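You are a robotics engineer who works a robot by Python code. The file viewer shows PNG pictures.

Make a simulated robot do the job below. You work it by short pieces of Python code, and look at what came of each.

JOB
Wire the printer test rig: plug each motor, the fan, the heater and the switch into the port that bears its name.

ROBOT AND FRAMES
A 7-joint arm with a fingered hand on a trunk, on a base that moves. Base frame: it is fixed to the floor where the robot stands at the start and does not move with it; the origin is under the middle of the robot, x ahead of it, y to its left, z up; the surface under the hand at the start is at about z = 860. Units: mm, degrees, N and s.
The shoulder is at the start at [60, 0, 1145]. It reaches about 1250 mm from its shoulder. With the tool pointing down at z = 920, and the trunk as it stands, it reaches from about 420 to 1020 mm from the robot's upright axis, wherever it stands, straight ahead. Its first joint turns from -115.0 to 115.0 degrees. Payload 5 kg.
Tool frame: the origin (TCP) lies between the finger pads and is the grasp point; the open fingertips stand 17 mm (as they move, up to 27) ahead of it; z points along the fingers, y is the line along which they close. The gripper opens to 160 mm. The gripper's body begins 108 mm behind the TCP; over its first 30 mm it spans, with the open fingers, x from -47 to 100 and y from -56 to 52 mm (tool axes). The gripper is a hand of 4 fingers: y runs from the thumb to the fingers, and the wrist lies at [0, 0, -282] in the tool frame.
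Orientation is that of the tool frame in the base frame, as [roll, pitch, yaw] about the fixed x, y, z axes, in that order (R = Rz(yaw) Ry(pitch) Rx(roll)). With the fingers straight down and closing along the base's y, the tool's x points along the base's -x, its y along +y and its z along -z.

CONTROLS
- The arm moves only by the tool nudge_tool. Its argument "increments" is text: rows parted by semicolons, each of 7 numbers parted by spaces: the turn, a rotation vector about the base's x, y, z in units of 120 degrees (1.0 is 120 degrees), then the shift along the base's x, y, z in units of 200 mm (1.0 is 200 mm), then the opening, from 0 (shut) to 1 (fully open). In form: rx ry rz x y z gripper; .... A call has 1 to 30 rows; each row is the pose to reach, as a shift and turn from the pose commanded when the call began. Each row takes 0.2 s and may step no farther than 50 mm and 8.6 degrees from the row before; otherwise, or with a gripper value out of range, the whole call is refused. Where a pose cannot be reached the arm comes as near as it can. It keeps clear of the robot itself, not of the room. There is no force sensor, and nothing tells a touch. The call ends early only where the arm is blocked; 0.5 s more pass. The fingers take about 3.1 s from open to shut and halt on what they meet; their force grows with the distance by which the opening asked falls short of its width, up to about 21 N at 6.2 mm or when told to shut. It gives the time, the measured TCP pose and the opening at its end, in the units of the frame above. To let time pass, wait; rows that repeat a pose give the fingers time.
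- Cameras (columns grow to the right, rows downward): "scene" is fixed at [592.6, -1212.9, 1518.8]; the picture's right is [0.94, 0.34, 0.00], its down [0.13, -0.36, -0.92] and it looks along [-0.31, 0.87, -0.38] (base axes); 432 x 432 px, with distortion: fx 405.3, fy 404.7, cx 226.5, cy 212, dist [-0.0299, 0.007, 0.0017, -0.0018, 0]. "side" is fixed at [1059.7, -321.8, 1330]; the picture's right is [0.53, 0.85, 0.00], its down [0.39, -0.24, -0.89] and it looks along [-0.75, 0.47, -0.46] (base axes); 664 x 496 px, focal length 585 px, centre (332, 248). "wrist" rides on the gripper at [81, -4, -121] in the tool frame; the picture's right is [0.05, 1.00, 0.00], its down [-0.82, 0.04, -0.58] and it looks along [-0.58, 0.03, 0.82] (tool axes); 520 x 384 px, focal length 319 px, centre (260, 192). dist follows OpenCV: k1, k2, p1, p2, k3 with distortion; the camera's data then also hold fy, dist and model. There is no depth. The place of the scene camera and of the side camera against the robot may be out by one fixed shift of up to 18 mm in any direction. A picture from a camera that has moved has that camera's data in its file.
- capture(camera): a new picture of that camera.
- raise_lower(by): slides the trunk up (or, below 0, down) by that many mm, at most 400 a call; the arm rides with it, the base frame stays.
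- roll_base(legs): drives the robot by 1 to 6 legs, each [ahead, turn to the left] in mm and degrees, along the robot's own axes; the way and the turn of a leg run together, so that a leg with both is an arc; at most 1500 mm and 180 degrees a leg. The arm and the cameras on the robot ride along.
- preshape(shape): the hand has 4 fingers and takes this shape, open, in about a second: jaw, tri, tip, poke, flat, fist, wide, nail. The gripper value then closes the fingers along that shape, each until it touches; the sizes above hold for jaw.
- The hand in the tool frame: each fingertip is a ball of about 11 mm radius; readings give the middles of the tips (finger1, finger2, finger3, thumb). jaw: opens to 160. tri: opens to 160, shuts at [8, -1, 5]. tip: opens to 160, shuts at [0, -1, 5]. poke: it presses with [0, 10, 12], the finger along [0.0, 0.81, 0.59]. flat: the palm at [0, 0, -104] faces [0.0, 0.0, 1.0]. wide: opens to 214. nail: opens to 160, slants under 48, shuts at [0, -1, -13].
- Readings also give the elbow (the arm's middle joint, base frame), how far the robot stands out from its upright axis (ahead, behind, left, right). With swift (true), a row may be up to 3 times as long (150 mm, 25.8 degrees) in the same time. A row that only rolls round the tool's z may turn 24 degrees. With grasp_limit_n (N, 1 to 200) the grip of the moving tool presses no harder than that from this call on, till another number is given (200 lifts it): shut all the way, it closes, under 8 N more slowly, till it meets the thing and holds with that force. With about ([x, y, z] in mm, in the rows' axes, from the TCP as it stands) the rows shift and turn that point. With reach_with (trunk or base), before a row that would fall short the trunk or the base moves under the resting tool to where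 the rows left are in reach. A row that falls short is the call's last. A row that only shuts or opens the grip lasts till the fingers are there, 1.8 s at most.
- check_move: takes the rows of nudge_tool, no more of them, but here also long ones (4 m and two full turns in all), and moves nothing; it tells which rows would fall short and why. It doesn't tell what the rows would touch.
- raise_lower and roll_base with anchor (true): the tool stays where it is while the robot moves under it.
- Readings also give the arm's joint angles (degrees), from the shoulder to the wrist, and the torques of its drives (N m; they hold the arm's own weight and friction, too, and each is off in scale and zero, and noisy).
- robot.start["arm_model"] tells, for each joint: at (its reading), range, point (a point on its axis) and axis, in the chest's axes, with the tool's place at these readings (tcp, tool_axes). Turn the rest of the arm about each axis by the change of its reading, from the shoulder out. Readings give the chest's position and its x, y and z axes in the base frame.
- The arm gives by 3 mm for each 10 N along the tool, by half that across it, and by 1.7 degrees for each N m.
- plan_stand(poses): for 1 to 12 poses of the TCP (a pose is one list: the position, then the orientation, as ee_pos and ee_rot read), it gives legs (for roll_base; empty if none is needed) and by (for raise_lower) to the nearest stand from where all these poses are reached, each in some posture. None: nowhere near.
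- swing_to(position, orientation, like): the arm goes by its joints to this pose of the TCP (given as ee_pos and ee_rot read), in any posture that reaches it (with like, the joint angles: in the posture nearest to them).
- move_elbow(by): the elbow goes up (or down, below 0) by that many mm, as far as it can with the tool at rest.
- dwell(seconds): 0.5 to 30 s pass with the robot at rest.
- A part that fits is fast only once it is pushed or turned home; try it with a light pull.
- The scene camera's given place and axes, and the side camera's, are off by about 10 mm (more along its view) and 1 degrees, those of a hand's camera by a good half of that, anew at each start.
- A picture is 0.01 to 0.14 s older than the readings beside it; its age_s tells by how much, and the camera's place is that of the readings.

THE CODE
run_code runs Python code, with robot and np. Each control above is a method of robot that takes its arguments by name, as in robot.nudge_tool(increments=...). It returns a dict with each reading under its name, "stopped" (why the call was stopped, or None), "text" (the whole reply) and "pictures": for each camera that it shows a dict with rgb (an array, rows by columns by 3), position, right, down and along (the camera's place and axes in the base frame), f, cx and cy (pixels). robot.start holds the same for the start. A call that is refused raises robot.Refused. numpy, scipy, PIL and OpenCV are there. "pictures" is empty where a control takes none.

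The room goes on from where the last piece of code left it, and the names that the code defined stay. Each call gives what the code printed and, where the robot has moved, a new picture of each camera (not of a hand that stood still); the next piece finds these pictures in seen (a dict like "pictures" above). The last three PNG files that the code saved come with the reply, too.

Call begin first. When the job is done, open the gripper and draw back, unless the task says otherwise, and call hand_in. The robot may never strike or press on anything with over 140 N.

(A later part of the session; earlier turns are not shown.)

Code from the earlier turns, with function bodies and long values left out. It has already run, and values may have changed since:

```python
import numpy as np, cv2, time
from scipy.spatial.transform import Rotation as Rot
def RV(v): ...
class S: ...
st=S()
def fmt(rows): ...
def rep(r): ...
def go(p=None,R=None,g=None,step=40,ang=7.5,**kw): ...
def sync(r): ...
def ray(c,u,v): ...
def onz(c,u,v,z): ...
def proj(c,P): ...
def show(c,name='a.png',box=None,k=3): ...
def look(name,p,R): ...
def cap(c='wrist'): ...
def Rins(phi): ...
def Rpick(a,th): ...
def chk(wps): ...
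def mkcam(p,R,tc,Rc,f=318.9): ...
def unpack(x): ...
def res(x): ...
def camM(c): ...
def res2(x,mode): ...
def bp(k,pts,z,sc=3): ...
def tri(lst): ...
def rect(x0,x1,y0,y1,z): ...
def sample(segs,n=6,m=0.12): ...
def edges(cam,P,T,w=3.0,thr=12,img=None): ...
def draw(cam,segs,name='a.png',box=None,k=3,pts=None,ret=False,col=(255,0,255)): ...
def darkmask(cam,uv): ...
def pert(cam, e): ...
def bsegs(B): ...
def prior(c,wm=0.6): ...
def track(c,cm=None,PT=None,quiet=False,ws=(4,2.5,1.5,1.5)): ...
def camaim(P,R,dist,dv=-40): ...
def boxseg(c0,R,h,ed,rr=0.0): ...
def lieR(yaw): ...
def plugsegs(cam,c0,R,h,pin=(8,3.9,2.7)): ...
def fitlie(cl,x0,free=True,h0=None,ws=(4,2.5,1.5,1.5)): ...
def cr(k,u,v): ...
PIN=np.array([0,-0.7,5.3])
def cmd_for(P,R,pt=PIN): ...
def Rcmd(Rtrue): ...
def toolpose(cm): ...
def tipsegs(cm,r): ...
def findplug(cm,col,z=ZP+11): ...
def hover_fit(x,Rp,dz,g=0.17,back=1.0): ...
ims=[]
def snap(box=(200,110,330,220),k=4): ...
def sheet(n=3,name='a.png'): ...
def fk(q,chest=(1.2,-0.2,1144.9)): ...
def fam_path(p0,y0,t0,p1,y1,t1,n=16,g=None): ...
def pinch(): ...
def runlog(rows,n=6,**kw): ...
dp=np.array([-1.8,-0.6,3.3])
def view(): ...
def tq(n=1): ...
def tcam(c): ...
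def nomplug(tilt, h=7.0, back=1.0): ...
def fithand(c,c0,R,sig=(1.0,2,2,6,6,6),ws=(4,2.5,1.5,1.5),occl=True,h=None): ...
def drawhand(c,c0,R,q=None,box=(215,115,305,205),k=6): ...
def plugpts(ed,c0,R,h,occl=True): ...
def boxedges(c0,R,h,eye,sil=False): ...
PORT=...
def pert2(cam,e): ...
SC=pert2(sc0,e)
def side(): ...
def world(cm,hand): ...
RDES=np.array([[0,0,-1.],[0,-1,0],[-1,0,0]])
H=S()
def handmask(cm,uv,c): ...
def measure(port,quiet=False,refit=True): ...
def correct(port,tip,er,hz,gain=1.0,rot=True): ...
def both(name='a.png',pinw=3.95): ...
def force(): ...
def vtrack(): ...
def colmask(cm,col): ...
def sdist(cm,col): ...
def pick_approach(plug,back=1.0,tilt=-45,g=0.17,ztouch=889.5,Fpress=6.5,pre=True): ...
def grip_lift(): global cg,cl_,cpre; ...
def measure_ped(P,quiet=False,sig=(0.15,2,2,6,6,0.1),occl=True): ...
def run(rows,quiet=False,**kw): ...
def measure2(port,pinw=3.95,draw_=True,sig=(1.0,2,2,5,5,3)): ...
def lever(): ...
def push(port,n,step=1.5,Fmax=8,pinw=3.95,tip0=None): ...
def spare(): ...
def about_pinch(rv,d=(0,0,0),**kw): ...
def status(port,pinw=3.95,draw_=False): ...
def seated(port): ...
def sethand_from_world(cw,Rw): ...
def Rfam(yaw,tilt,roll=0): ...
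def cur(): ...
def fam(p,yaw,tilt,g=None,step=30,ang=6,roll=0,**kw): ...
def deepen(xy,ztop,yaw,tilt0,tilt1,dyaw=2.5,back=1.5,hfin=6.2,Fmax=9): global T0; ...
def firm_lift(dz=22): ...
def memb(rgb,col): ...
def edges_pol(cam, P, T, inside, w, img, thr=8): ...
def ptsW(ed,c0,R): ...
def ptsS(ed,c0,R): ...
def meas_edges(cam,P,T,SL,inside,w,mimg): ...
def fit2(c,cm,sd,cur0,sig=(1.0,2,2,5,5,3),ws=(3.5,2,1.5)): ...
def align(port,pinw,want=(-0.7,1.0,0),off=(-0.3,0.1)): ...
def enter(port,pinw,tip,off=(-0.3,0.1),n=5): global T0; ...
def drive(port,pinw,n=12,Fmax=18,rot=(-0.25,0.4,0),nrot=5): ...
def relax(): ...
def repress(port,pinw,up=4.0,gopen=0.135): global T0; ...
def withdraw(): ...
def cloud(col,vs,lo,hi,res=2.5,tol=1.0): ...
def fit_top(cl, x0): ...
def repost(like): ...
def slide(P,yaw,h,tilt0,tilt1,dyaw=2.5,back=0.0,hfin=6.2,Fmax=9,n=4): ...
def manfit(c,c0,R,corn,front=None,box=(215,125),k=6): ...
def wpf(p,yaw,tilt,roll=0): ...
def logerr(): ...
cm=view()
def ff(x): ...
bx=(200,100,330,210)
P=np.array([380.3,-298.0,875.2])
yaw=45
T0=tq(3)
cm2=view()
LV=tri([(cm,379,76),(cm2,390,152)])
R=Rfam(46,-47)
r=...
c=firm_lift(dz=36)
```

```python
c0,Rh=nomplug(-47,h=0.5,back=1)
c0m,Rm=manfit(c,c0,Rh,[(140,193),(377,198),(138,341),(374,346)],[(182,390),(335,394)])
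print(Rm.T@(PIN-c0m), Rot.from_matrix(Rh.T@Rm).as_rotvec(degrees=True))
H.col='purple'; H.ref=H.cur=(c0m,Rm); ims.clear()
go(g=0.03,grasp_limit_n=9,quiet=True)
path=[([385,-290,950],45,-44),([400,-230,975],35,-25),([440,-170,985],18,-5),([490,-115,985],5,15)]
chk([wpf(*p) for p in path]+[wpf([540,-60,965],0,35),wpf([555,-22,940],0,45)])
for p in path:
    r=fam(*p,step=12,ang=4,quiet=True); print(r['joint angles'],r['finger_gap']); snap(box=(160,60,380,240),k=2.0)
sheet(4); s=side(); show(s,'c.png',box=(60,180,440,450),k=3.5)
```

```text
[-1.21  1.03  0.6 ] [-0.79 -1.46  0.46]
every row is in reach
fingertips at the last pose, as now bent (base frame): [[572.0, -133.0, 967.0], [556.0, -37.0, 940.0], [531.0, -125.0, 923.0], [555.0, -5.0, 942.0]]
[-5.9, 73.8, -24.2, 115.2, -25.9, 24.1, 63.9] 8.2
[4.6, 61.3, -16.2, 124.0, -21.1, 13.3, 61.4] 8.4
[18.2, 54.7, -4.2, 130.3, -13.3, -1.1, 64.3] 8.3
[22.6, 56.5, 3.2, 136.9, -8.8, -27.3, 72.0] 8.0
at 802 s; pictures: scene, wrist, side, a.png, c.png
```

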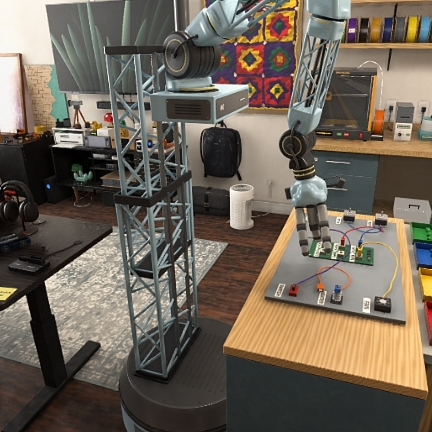

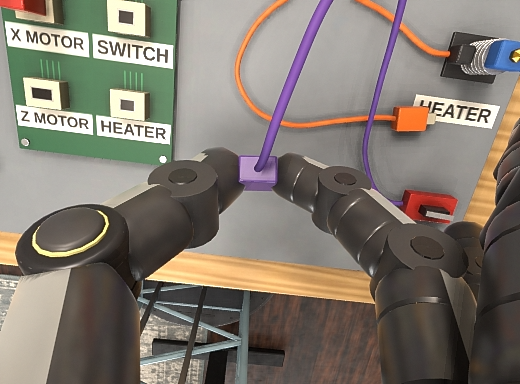

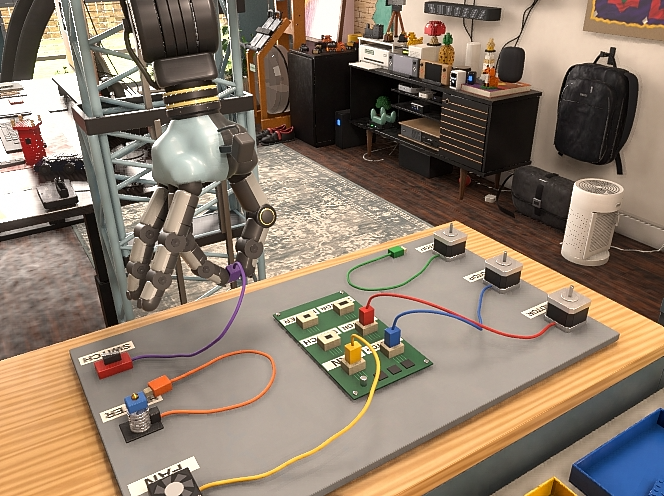

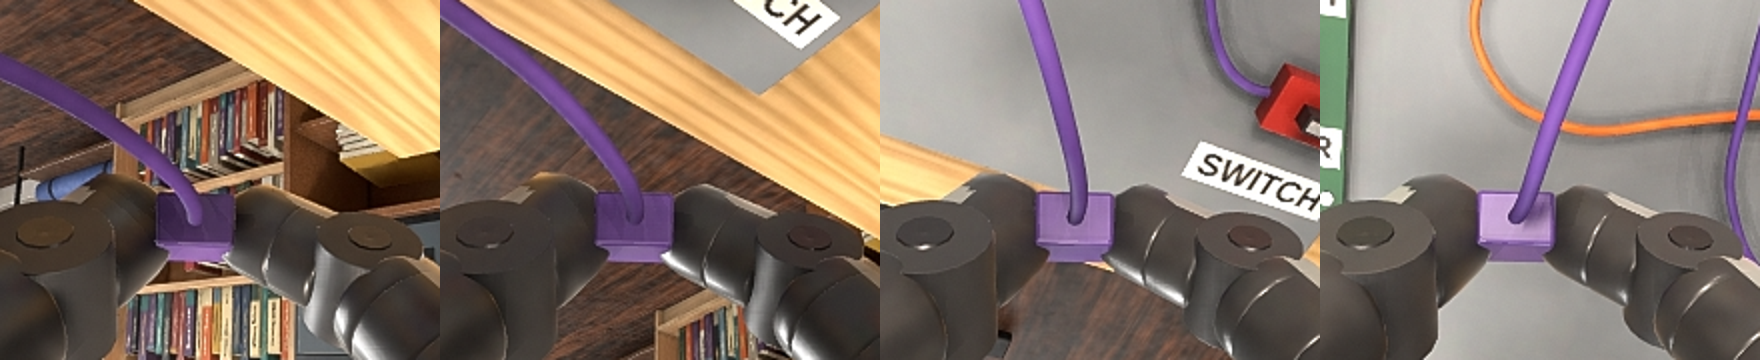

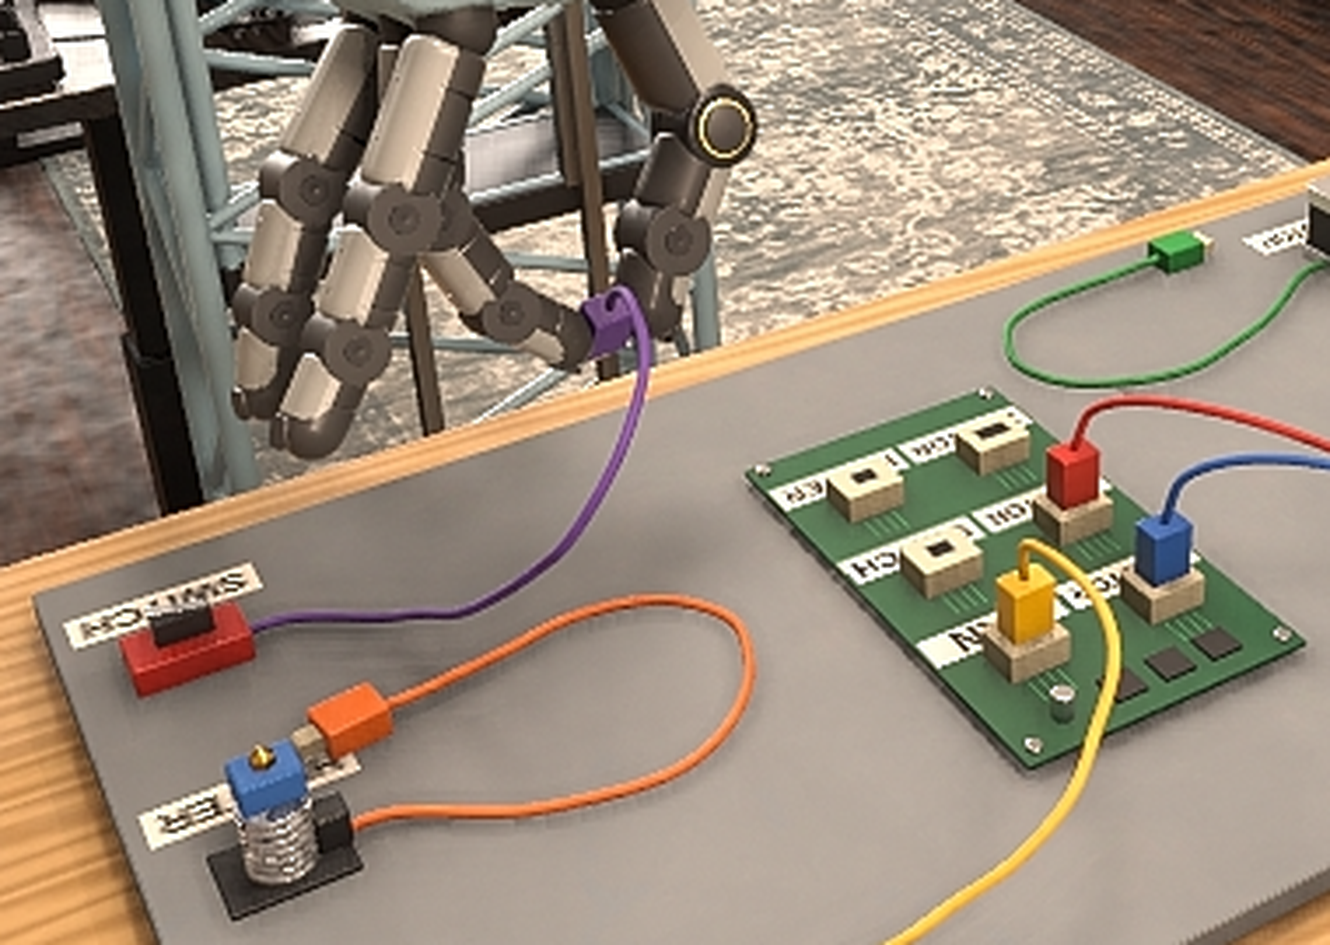

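```python
ims.clear()
for p in [([510,-55,975],0,28),([535,-26,958],0,40),([553,-22,942],0,43)]:
    r=fam(*p,step=8,ang=3,quiet=True); print(r['joint angles'],r['finger_gap'])
tip,er=measure2('S',3.95,sig=(2,2,2,5,5,3)); print(spare()); sheet(2)
s=side(); show(s,'c.png',box=(90,200,440,450),k=4)
```

```text
[18.7, 63.5, 7.3, 140.6, -1.4, -51.0, 74.1] 8.0
[17.1, 72.2, 8.8, 139.0, -3.1, -69.5, 74.7] 8.6
[16.7, 75.3, 9.0, 135.6, -3.5, -72.5, 74.4] 8.6
tip [-1.02 -1.76 28.93] ang [-0.49  3.77  1.88] | inhand [-1.97 -0.09  0.22] [-0.98 -2.65 -0.21] | tool-cmd [ 2.03 -2.32  1.08]
[ 529.63 -129.34  928.76]
at 807 s; pictures: scene, wrist, side, a.png, c.png
```

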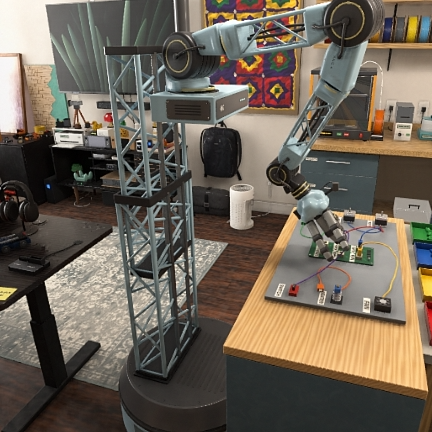

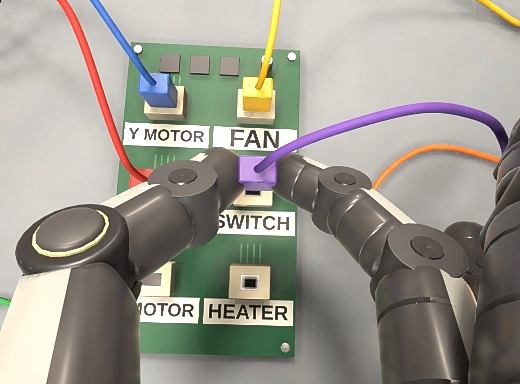

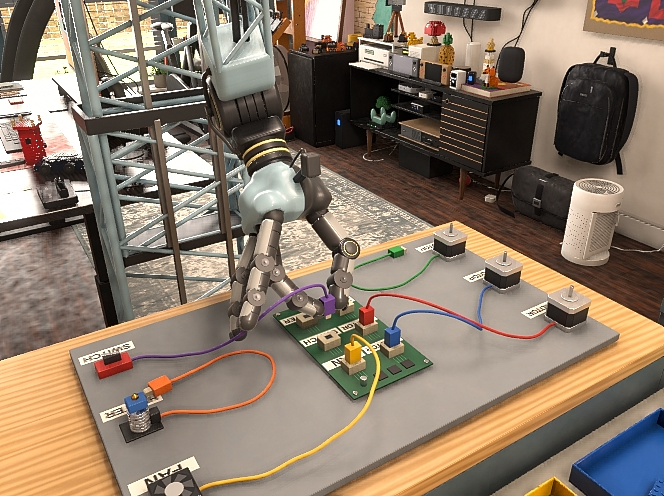

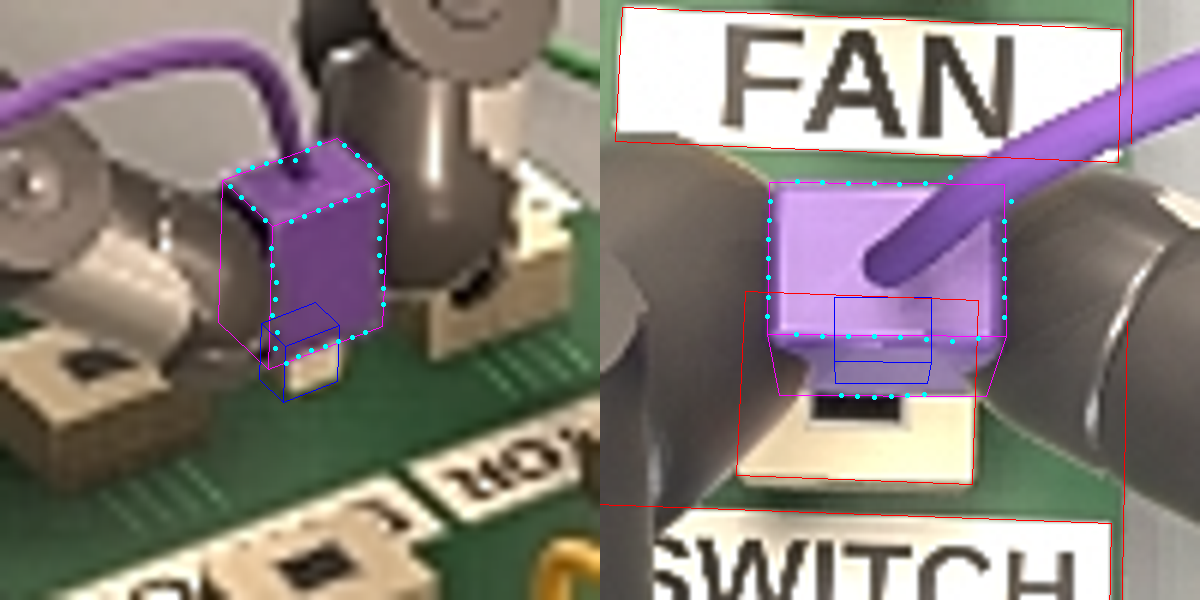

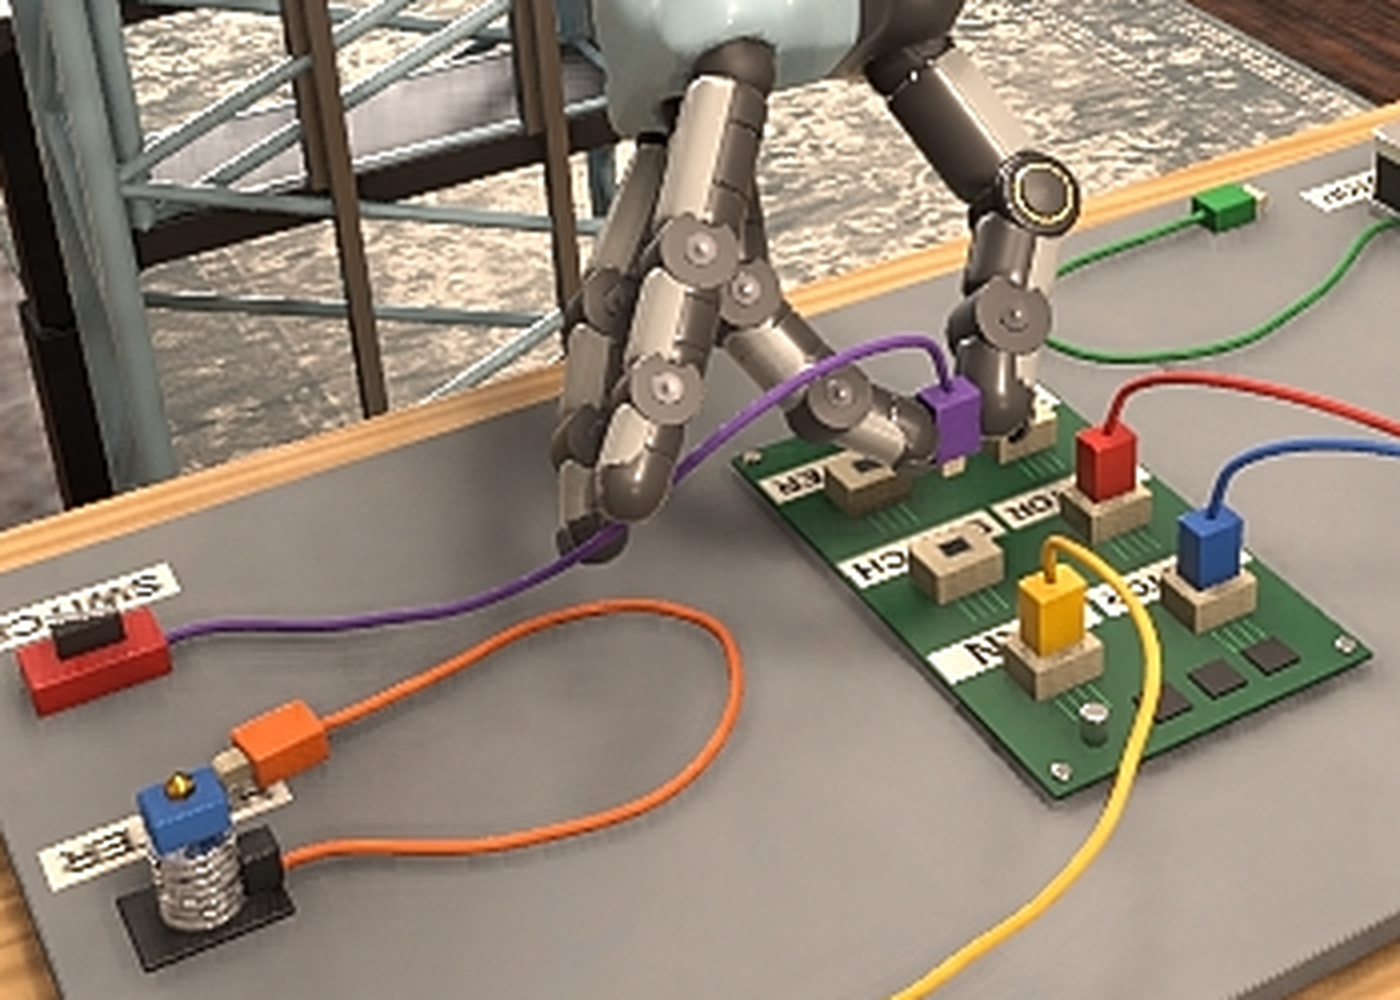

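```python
J=tri([(H.cm,177,177),(SC,343.2,278.8)]); p_,R_=toolpose(H.cm); print('thumb IP face',J,'rel pinch',J-(p_+R_@PIN),'tool',R_.T@(J-p_))
ims.clear()
correct('S',tip,er-np.array([-0.7,1.0,0]),17)
tip,er=align('S',3.95); sheet(2); print(st.last['joint angles'])
s=side(); show(s,'c.png',box=(200,250,420,390),k=6)
```

```text
thumb IP face [548.05   6.11 968.57] rel pinch [-7.01 30.44 25.47] tool [ 12.52 -31.05 -18.07]
tip [-2.2   1.17 17.79] ang [-0.55  2.   -0.21] | inhand [-1.98 -0.12  0.32] [-0.64 -3.24 -0.31] | tool-cmd [ 0.3  -1.23  1.89]
tip [0.03 0.29 8.92] ang [-0.31  0.62  0.04] | inhand [-2.09 -0.17  0.27] [-0.88 -2.94 -0.62] | tool-cmd [ 0.44 -1.22  1.7 ]
tip [-0.78 -1.2   4.91] ang [-1.98  1.18  0.27] | inhand [-1.96  0.06  0.23] [-1.18 -3.26  0.7 ] | tool-cmd [-0.04 -1.84  2.4 ]
tip [-0.12  0.59  2.46] ang [-1.56  0.98 -0.04] | inhand [-2.03 -0.01  0.27] [-0.85 -3.07  0.24] | tool-cmd [ 0.26 -1.18  1.93]
spare [ 527.28 -125.92  901.9 ] (array([554.82, -20.37, 914.66]), np.float64(-1.7101222336065645), np.float64(46.46856445639224), np.float64(0.6203721989196233))
[16.2, 80.9, 9.3, 132.8, -2.6, -78.8, 74.2]
at 813 s; pictures: scene, wrist, side, a.png, c.png
```

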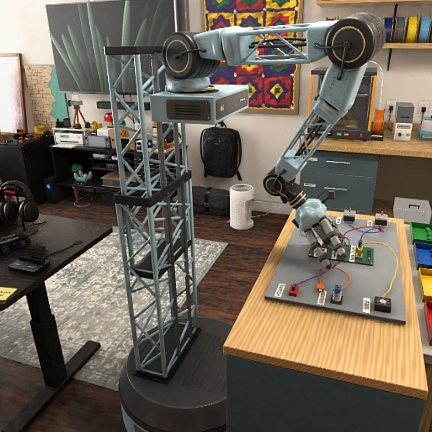

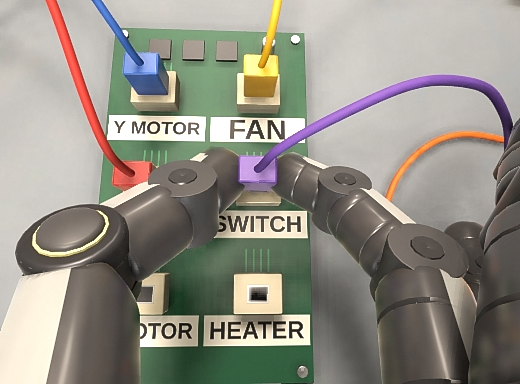

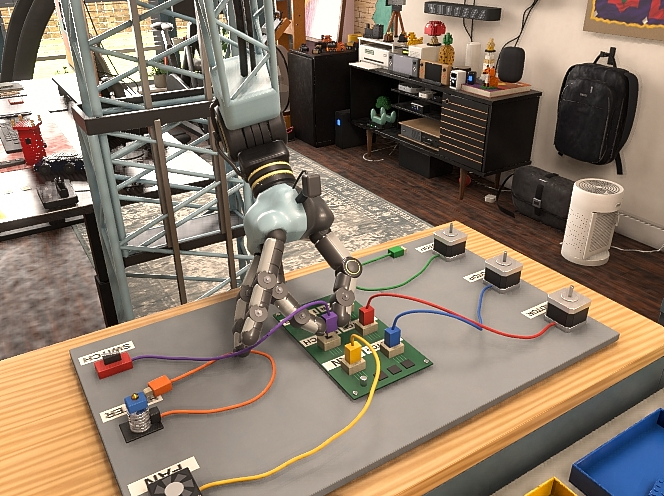

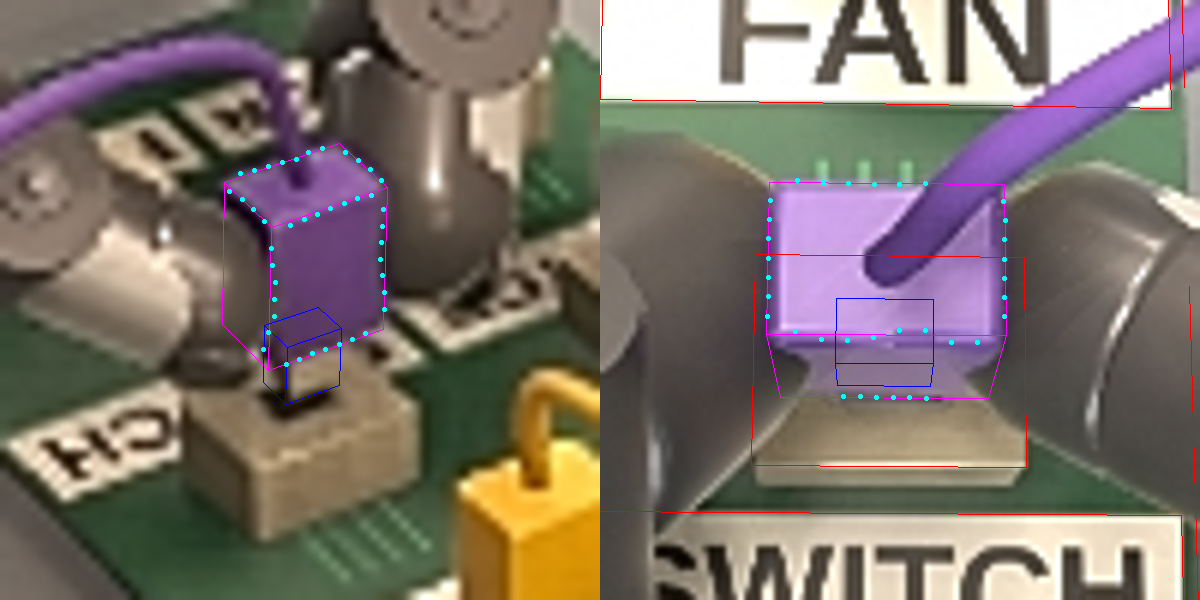

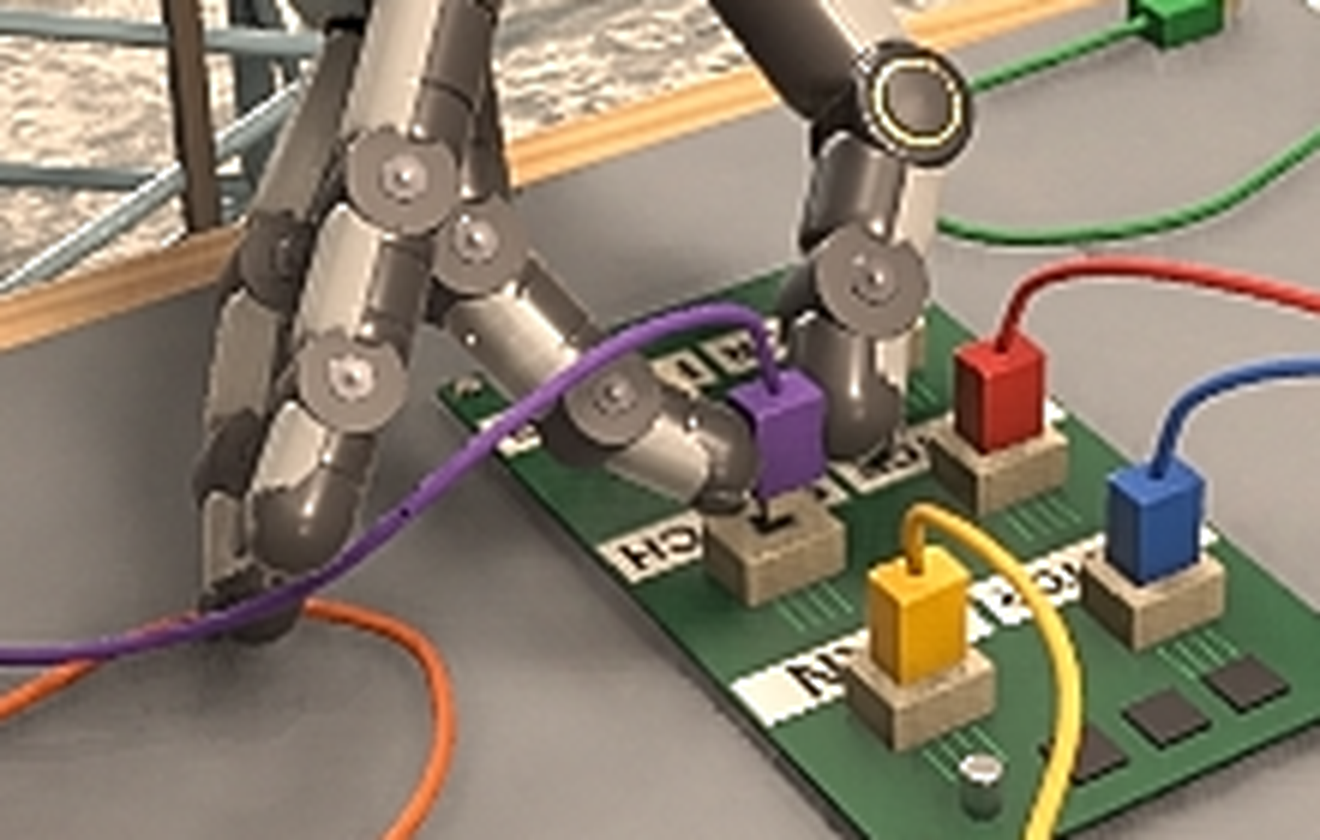

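```python
ims.clear()
tip,er,F=enter('S',3.95,tip,n=7)
tip,er=measure2('S',3.95); sheet(2)
s=side(); show(s,'c.png',box=(290,295,370,365),k=12)
```

```text
tip [-0.1   0.62  2.5 ] ang [-1.45  0.96 -0.06] | inhand [-2.06 -0.02  0.28] [-0.83 -3.05  0.13] | tool-cmd [ 0.38 -0.95  3.14]
      tq [-0.18 -0.05  0.13] F -0.3 gap 8.6 spare z 901.9
tip [-0.75 -0.31  0.75] ang [-2.87  2.96  0.6 ] | inhand [-2.01  0.11  0.31] [-1.56 -4.99  1.56] | tool-cmd [ 0.53 -1.01  2.6 ]
      tq [-0.38 -0.01  0.12] F -0.1 gap 8.7 spare z 900.2
tip [-0.81 -0.41  0.02] ang [-2.87  2.82  0.1 ] | inhand [-2.17  0.1   0.37] [-1.05 -4.86  1.57] | tool-cmd [ 0.26 -1.33  2.91]
      tq [-0.25  0.05  0.04] F 0.2 gap 8.7 spare z 899.3
tip [-0.67 -0.41 -1.11] ang [-2.1   3.18  2.04] | inhand [-2.4   0.83  0.41] [-2.99 -5.26  0.69] | tool-cmd [ 0.31 -1.09  2.74]
      tq [-0.48  0.21 -0.06] F 1.0 gap 8.4 spare z 898.0
tip [-0.74 -0.37 -1.12] ang [-2.11  3.23  2.48] | inhand [-2.41  0.82  0.41] [-3.42 -5.33  0.69] | tool-cmd [ 0.26 -1.05  3.92]
      tq [-0.26  0.37 -0.13] F 1.8 gap 8.4 spare z 893.1
tip [-0.73 -0.7  -1.65] ang [-2.98  4.85  1.42] | inhand [-2.67  0.87  0.52] [-2.4  -6.93  1.65] | tool-cmd [ 0.93 -1.06  4.28]
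      tq [-0.29  0.73  0.01] F 3.5 gap 8.3 spare z 892.2
tip [-0.67 -0.75 -1.65] ang [-3.08  4.72  1.18] | inhand [-2.68  0.89  0.52] [-2.16 -6.79  1.76] | tool-cmd [ 0.95 -1.06  4.27]
at 824 s; pictures: scene, wrist, side, a.png, c.png
```

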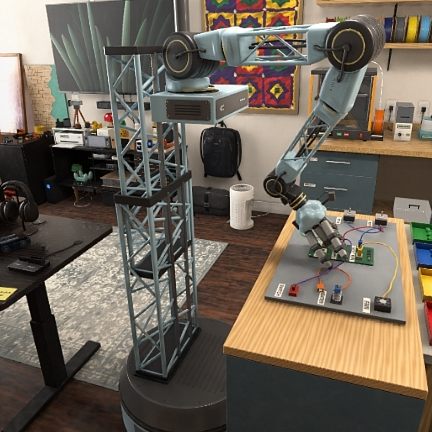

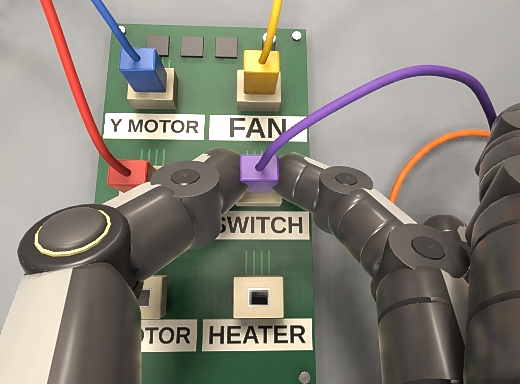

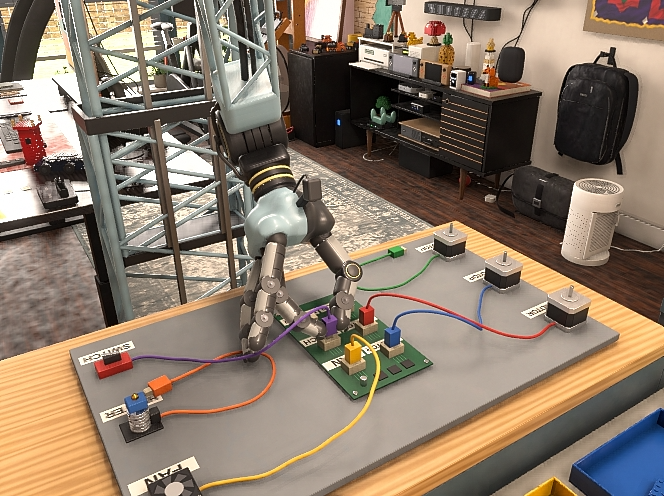

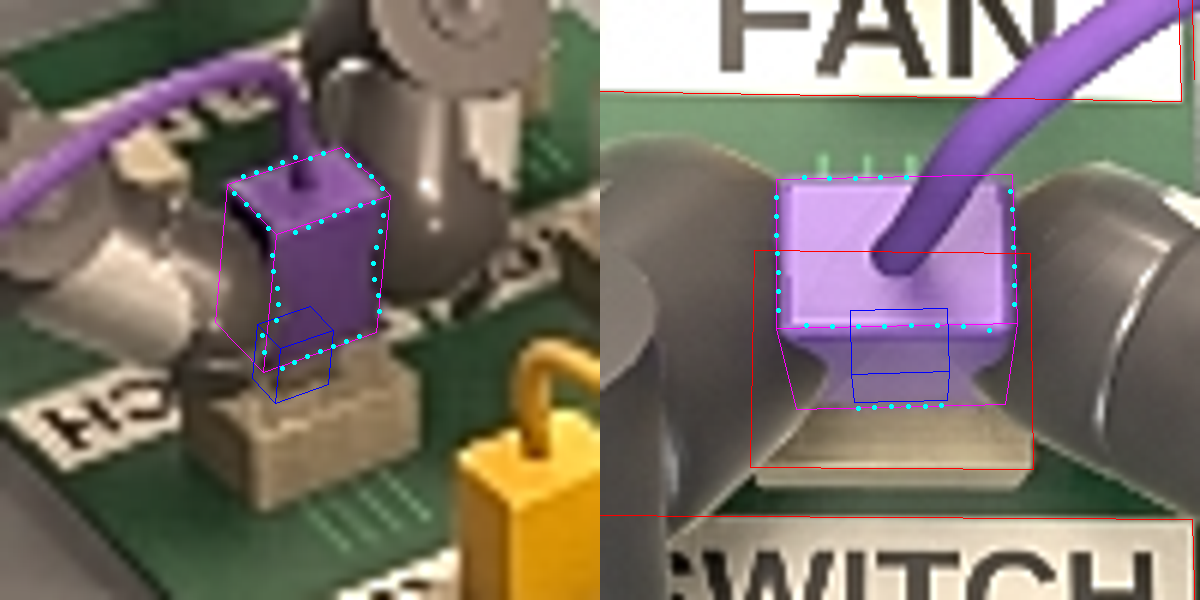

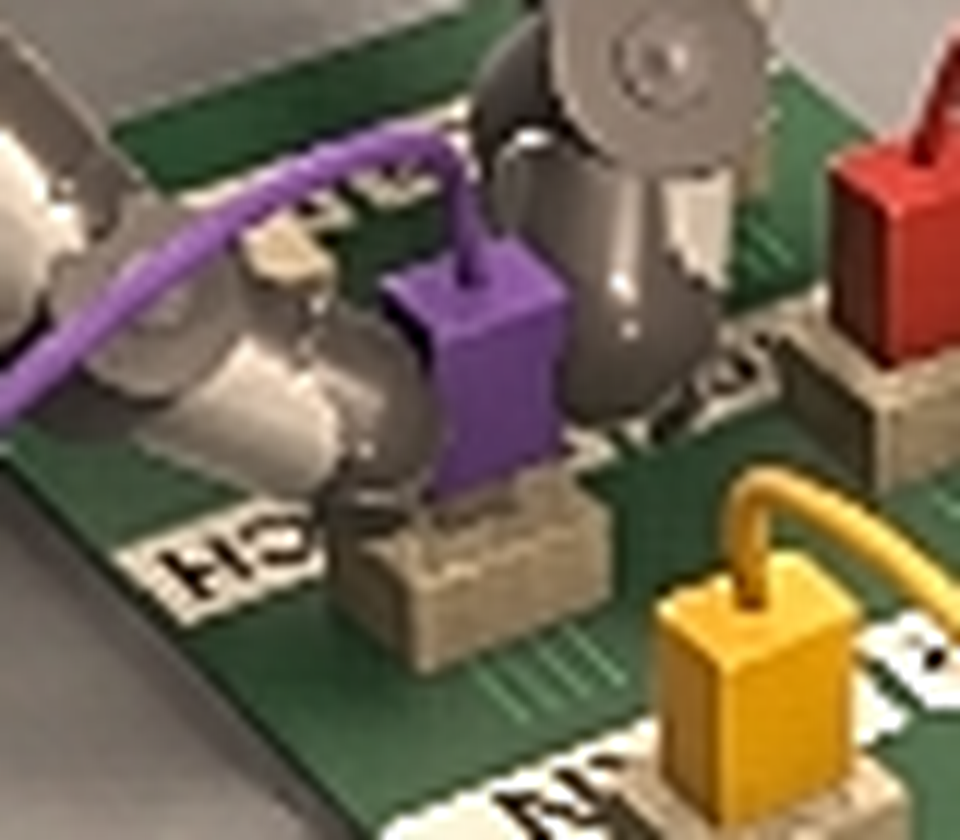

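```python
ims.clear()
about_pinch([0,-1.5,0],[-1.0,-0.5,0]); tip,er,F=status('S',3.95)
go(g=0.03,grasp_limit_n=20,quiet=True); tip,er,F=status('S',3.95)
for k in range(5):
    dx=-np.clip(er[1]*0.12,-0.5,0.5); dy=np.clip(er[0]*0.1,-0.4,0.4)
    about_pinch([0,-np.clip(er[1]*0.2,-1,1),0],[dx,dy,-1.3]); tip,er,F=status('S',3.95)
    if F>13 or (tip-PORT['S'])[2]<-5.5: break
tip,er=measure2('S',3.95); sheet(2); print(spare())
s=side(); show(s,'c.png',box=(200,250,420,390),k=6)
```

```text
tip [-0.66 -0.26 -1.92] ang [-2.17  1.75  2.1 ] | inhand [-2.67  0.61  0.43] [-3.01 -5.36  0.66] | tool-cmd [ 0.9  -0.66  4.08]
      tq [-0.26  0.71  0.18] F 3.3 gap 8.2 spare z 891.5
tip [-0.6  -0.16 -2.  ] ang [-1.82  1.6   2.08] | inhand [-2.65  0.63  0.46] [-2.99 -5.23  0.3 ] | tool-cmd [ 0.95 -0.66  4.02]
      tq [-0.1   0.87  0.13] F 4.1 gap 8.1 spare z 891.5
tip [-0.78 -0.47 -2.92] ang [-2.18  0.09  2.01] | inhand [-2.98  0.68  0.43] [-2.84 -3.99  0.76] | tool-cmd [ 0.45 -0.64  4.09]
      tq [ 0.16  1.38 -0.01] F 6.4 gap 8.1 spare z 889.7
tip [-0.65 -0.65 -3.05] ang [-3.13 -1.02  0.98] | inhand [-3.07  0.82  0.49] [-1.87 -2.89  1.68] | tool-cmd [ 0.3  -0.14  5.15]
      tq [-0.15  1.61 -0.02] F 7.5 gap 8.2 spare z 889.5
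tip [-0.61 -0.23 -3.72] ang [-1.99 -0.95  1.1 ] | inhand [-3.18  0.58  0.5 ] [-1.91 -2.92  0.57] | tool-cmd [ 0.25 -0.04  5.68]
      tq [0.23 1.77 0.1 ] F 8.3 gap 8.2 spare z 888.7
tip [-0.61  0.05 -4.05] ang [-1.52  0.69  0.99] | inhand [-3.27  0.45  0.57] [-1.82 -4.62  0.13] | tool-cmd [0.74 0.16 6.56]
      tq [ 0.26  2.   -0.13] F 9.4 gap 8.4 spare z 888.3
tip [-0.63 -0.24 -5.59] ang [-2.15 -0.6   0.91] | inhand [-3.22  0.66  0.67] [-1.79 -3.52  0.53] | tool-cmd [0.47 0.44 6.37]
      tq [0.04 3.12 0.07] F 14.6 gap 9.0 spare z 887.1
tip [-0.58 -0.32 -5.61] ang [-2.28 -0.61  1.17] | inhand [-3.18  0.7   0.63] [-2.06 -3.5   0.64] | tool-cmd [0.47 0.44 6.38]
[ 531.75 -115.73  887.12]
at 835 s; pictures: scene, wrist, side, a.png, c.png
```

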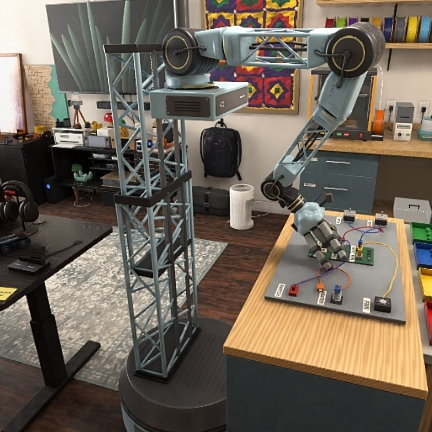

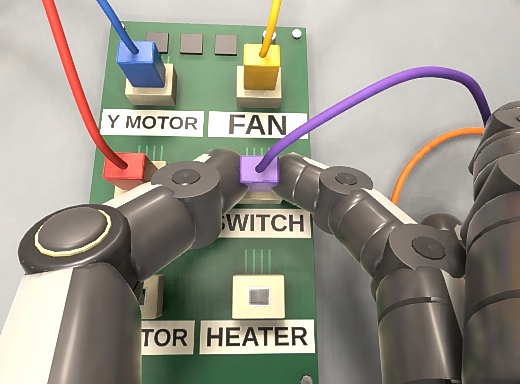

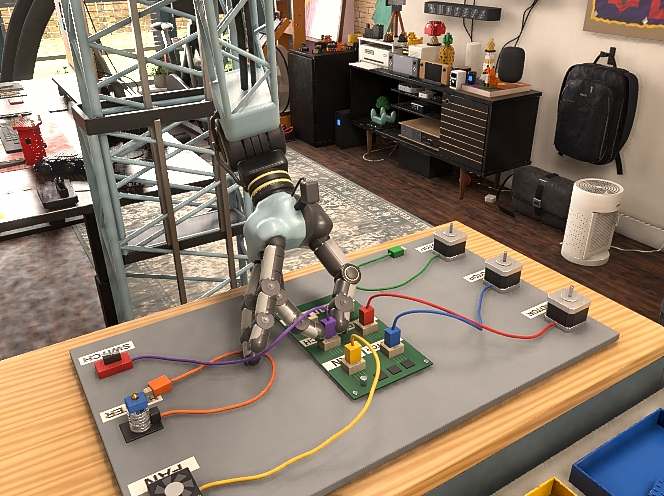

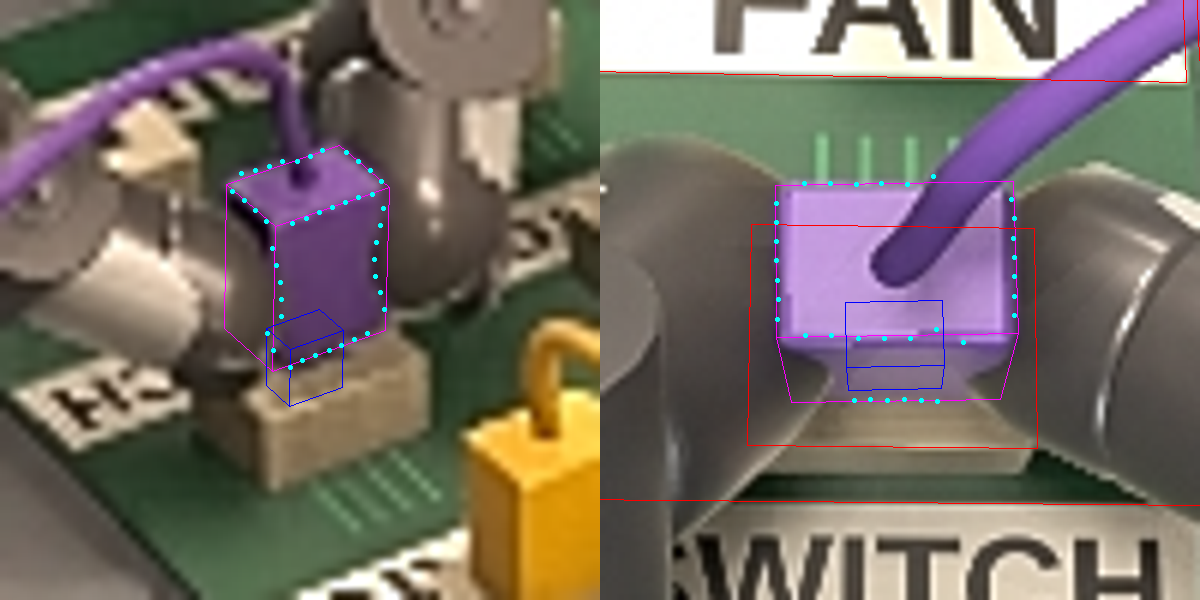

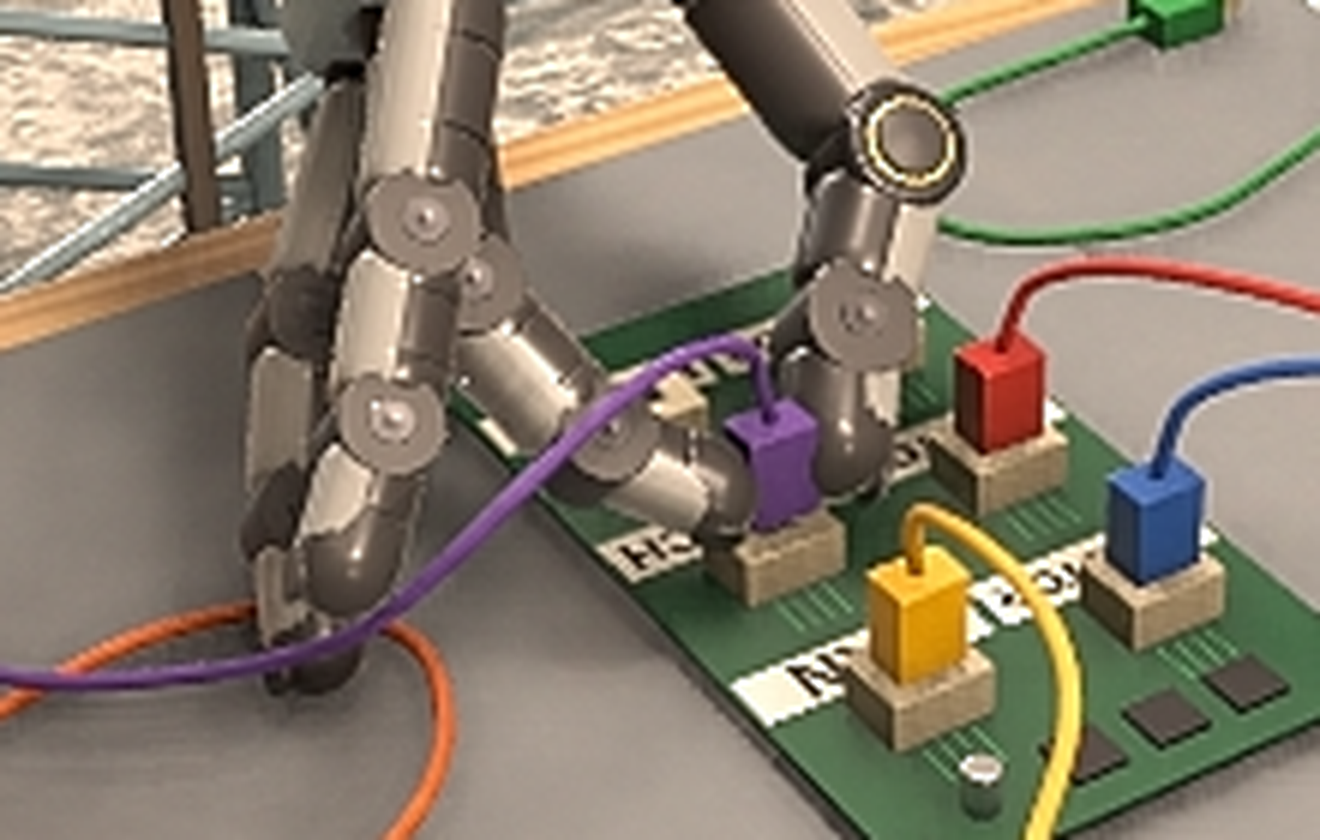

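```python
ims.clear()
def regrip(port,pinw,up=4.0,gopen=0.135,rv=(0,0,0)):
    global T0
    cw0=np.r_[PORT[port][:2]+[-0.4,0.0],H.cw[2]]; relax(); go(g=gopen,quiet=True); robot.dwell(seconds=0.5)
    p_,R_=sethand_from_world(cw0,RDES); measure2(port,pinw,draw_=False); cw0=H.cw.copy(); p_,R_=toolpose(H.cm); pv=p_+R_@PIN; print('pinch rel plug',pv-cw0)
    about_pinch(rv,[*(cw0-pv)[:2]+[0,0.5],cw0[2]+up-pv[2]]); T0=tq(3)
    sethand_from_world(cw0,RDES); measure2(port,pinw); p_,R_=toolpose(H.cm); print('pinch rel plug',p_+R_@PIN-H.cw)
    go(g=0.03,grasp_limit_n=20,quiet=True); robot.dwell(seconds=0.5); sethand_from_world(cw0,RDES); return status(port,pinw)
tip,er,F=regrip('S',3.95,up=4.0,rv=(-1.5,0,0))
for k in range(7):
    about_pinch([0,0,0],[0,0,-1.4]); tip,er,F=status('S',3.95)
    if F>13.5: break
tip,er=measure2('S',3.95); sheet(2)
s=side(); show(s,'c.png',box=(200,250,420,390),k=6)
```

```text
tip [-0.47 -0.26 -5.48] ang [-1.53 -0.33  0.19] | inhand [-2.86  0.89  0.47] [-1.08 -3.37  0.1 ] | tool-cmd [0.52 0.45 1.67]
pinch rel plug [-0.02 -0.18 -1.65]
tip [-0.43 -0.32 -5.48] ang [-1.58 -0.36  0.33] | inhand [3.04 1.22 1.36] [-1.18 -3.36 -1.21] | tool-cmd [1.02 0.3  1.94]
pinch rel plug [0.48 0.39 4.28]
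tip [-0.58 -0.8  -5.5 ] ang [-2.11 -0.37  1.09] | inhand [2.56 1.54 1.89] [-1.98 -3.32 -0.7 ] | tool-cmd [1.43 0.28 1.46]
      tq [-0.11 -0.17 -0.04] F -0.8 gap 13.8 spare z 902.7
tip [-0.53  0.24 -5.43] ang [ 2.43 -1.32  3.26] | inhand [2.36 1.93 1.68] [-3.96 -2.42 -5.34] | tool-cmd [1.01 0.16 2.68]
      tq [0.24 0.42 0.02] F 2.0 gap 13.8 spare z 895.1
tip [-0.48  0.2  -5.5 ] ang [ 2.35 -2.07  3.93] | inhand [2.07 1.97 1.7 ] [-4.64 -1.71 -5.25] | tool-cmd [0.84 0.16 3.72]
      tq [0.24 1.1  0.02] F 5.1 gap 14.3 spare z 894.7
tip [-0.48 -0.07 -5.54] ang [ 1.39 -2.07  4.2 ] | inhand [1.8  2.06 1.73] [-4.92 -1.77 -4.37] | tool-cmd [0.87 0.29 4.82]
      tq [0.46 1.85 0.05] F 8.7 gap 14.4 spare z 894.5
tip [-0.48 -0.04 -6.13] ang [ 1.54 -2.15  4.12] | inhand [1.71 2.11 1.73] [-4.85 -1.67 -4.51] | tool-cmd [0.85 0.32 5.52]
      tq [ 0.5   2.17 -0.02] F 10.2 gap 14.4 spare z 893.8
tip [-0.42 -0.28 -7.43] ang [ 0.91 -1.78  3.83] | inhand [1.53 2.02 1.78] [-4.54 -2.04 -3.84] | tool-cmd [1.08 0.19 5.47]
      tq [1.11 2.35 0.04] F 11.0 gap 14.4 spare z 892.3
tip [-0.41 -0.23 -7.6 ] ang [ 0.34 -2.37  2.44] | inhand [1.33 1.87 1.72] [-3.18 -1.65 -3.21] | tool-cmd [0.83 0.27 6.5 ]
      tq [1.09 3.67 0.09] F 17.2 gap 14.4 spare z 891.8
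tip [-0.35 -0.37 -7.57] ang [ 0.07 -2.55  2.19] | inhand [1.32 1.92 1.7 ] [-2.94 -1.48 -2.93] | tool-cmd [0.81 0.29 6.5 ]
at 853 s; pictures: scene, wrist, side, a.png, c.png
```

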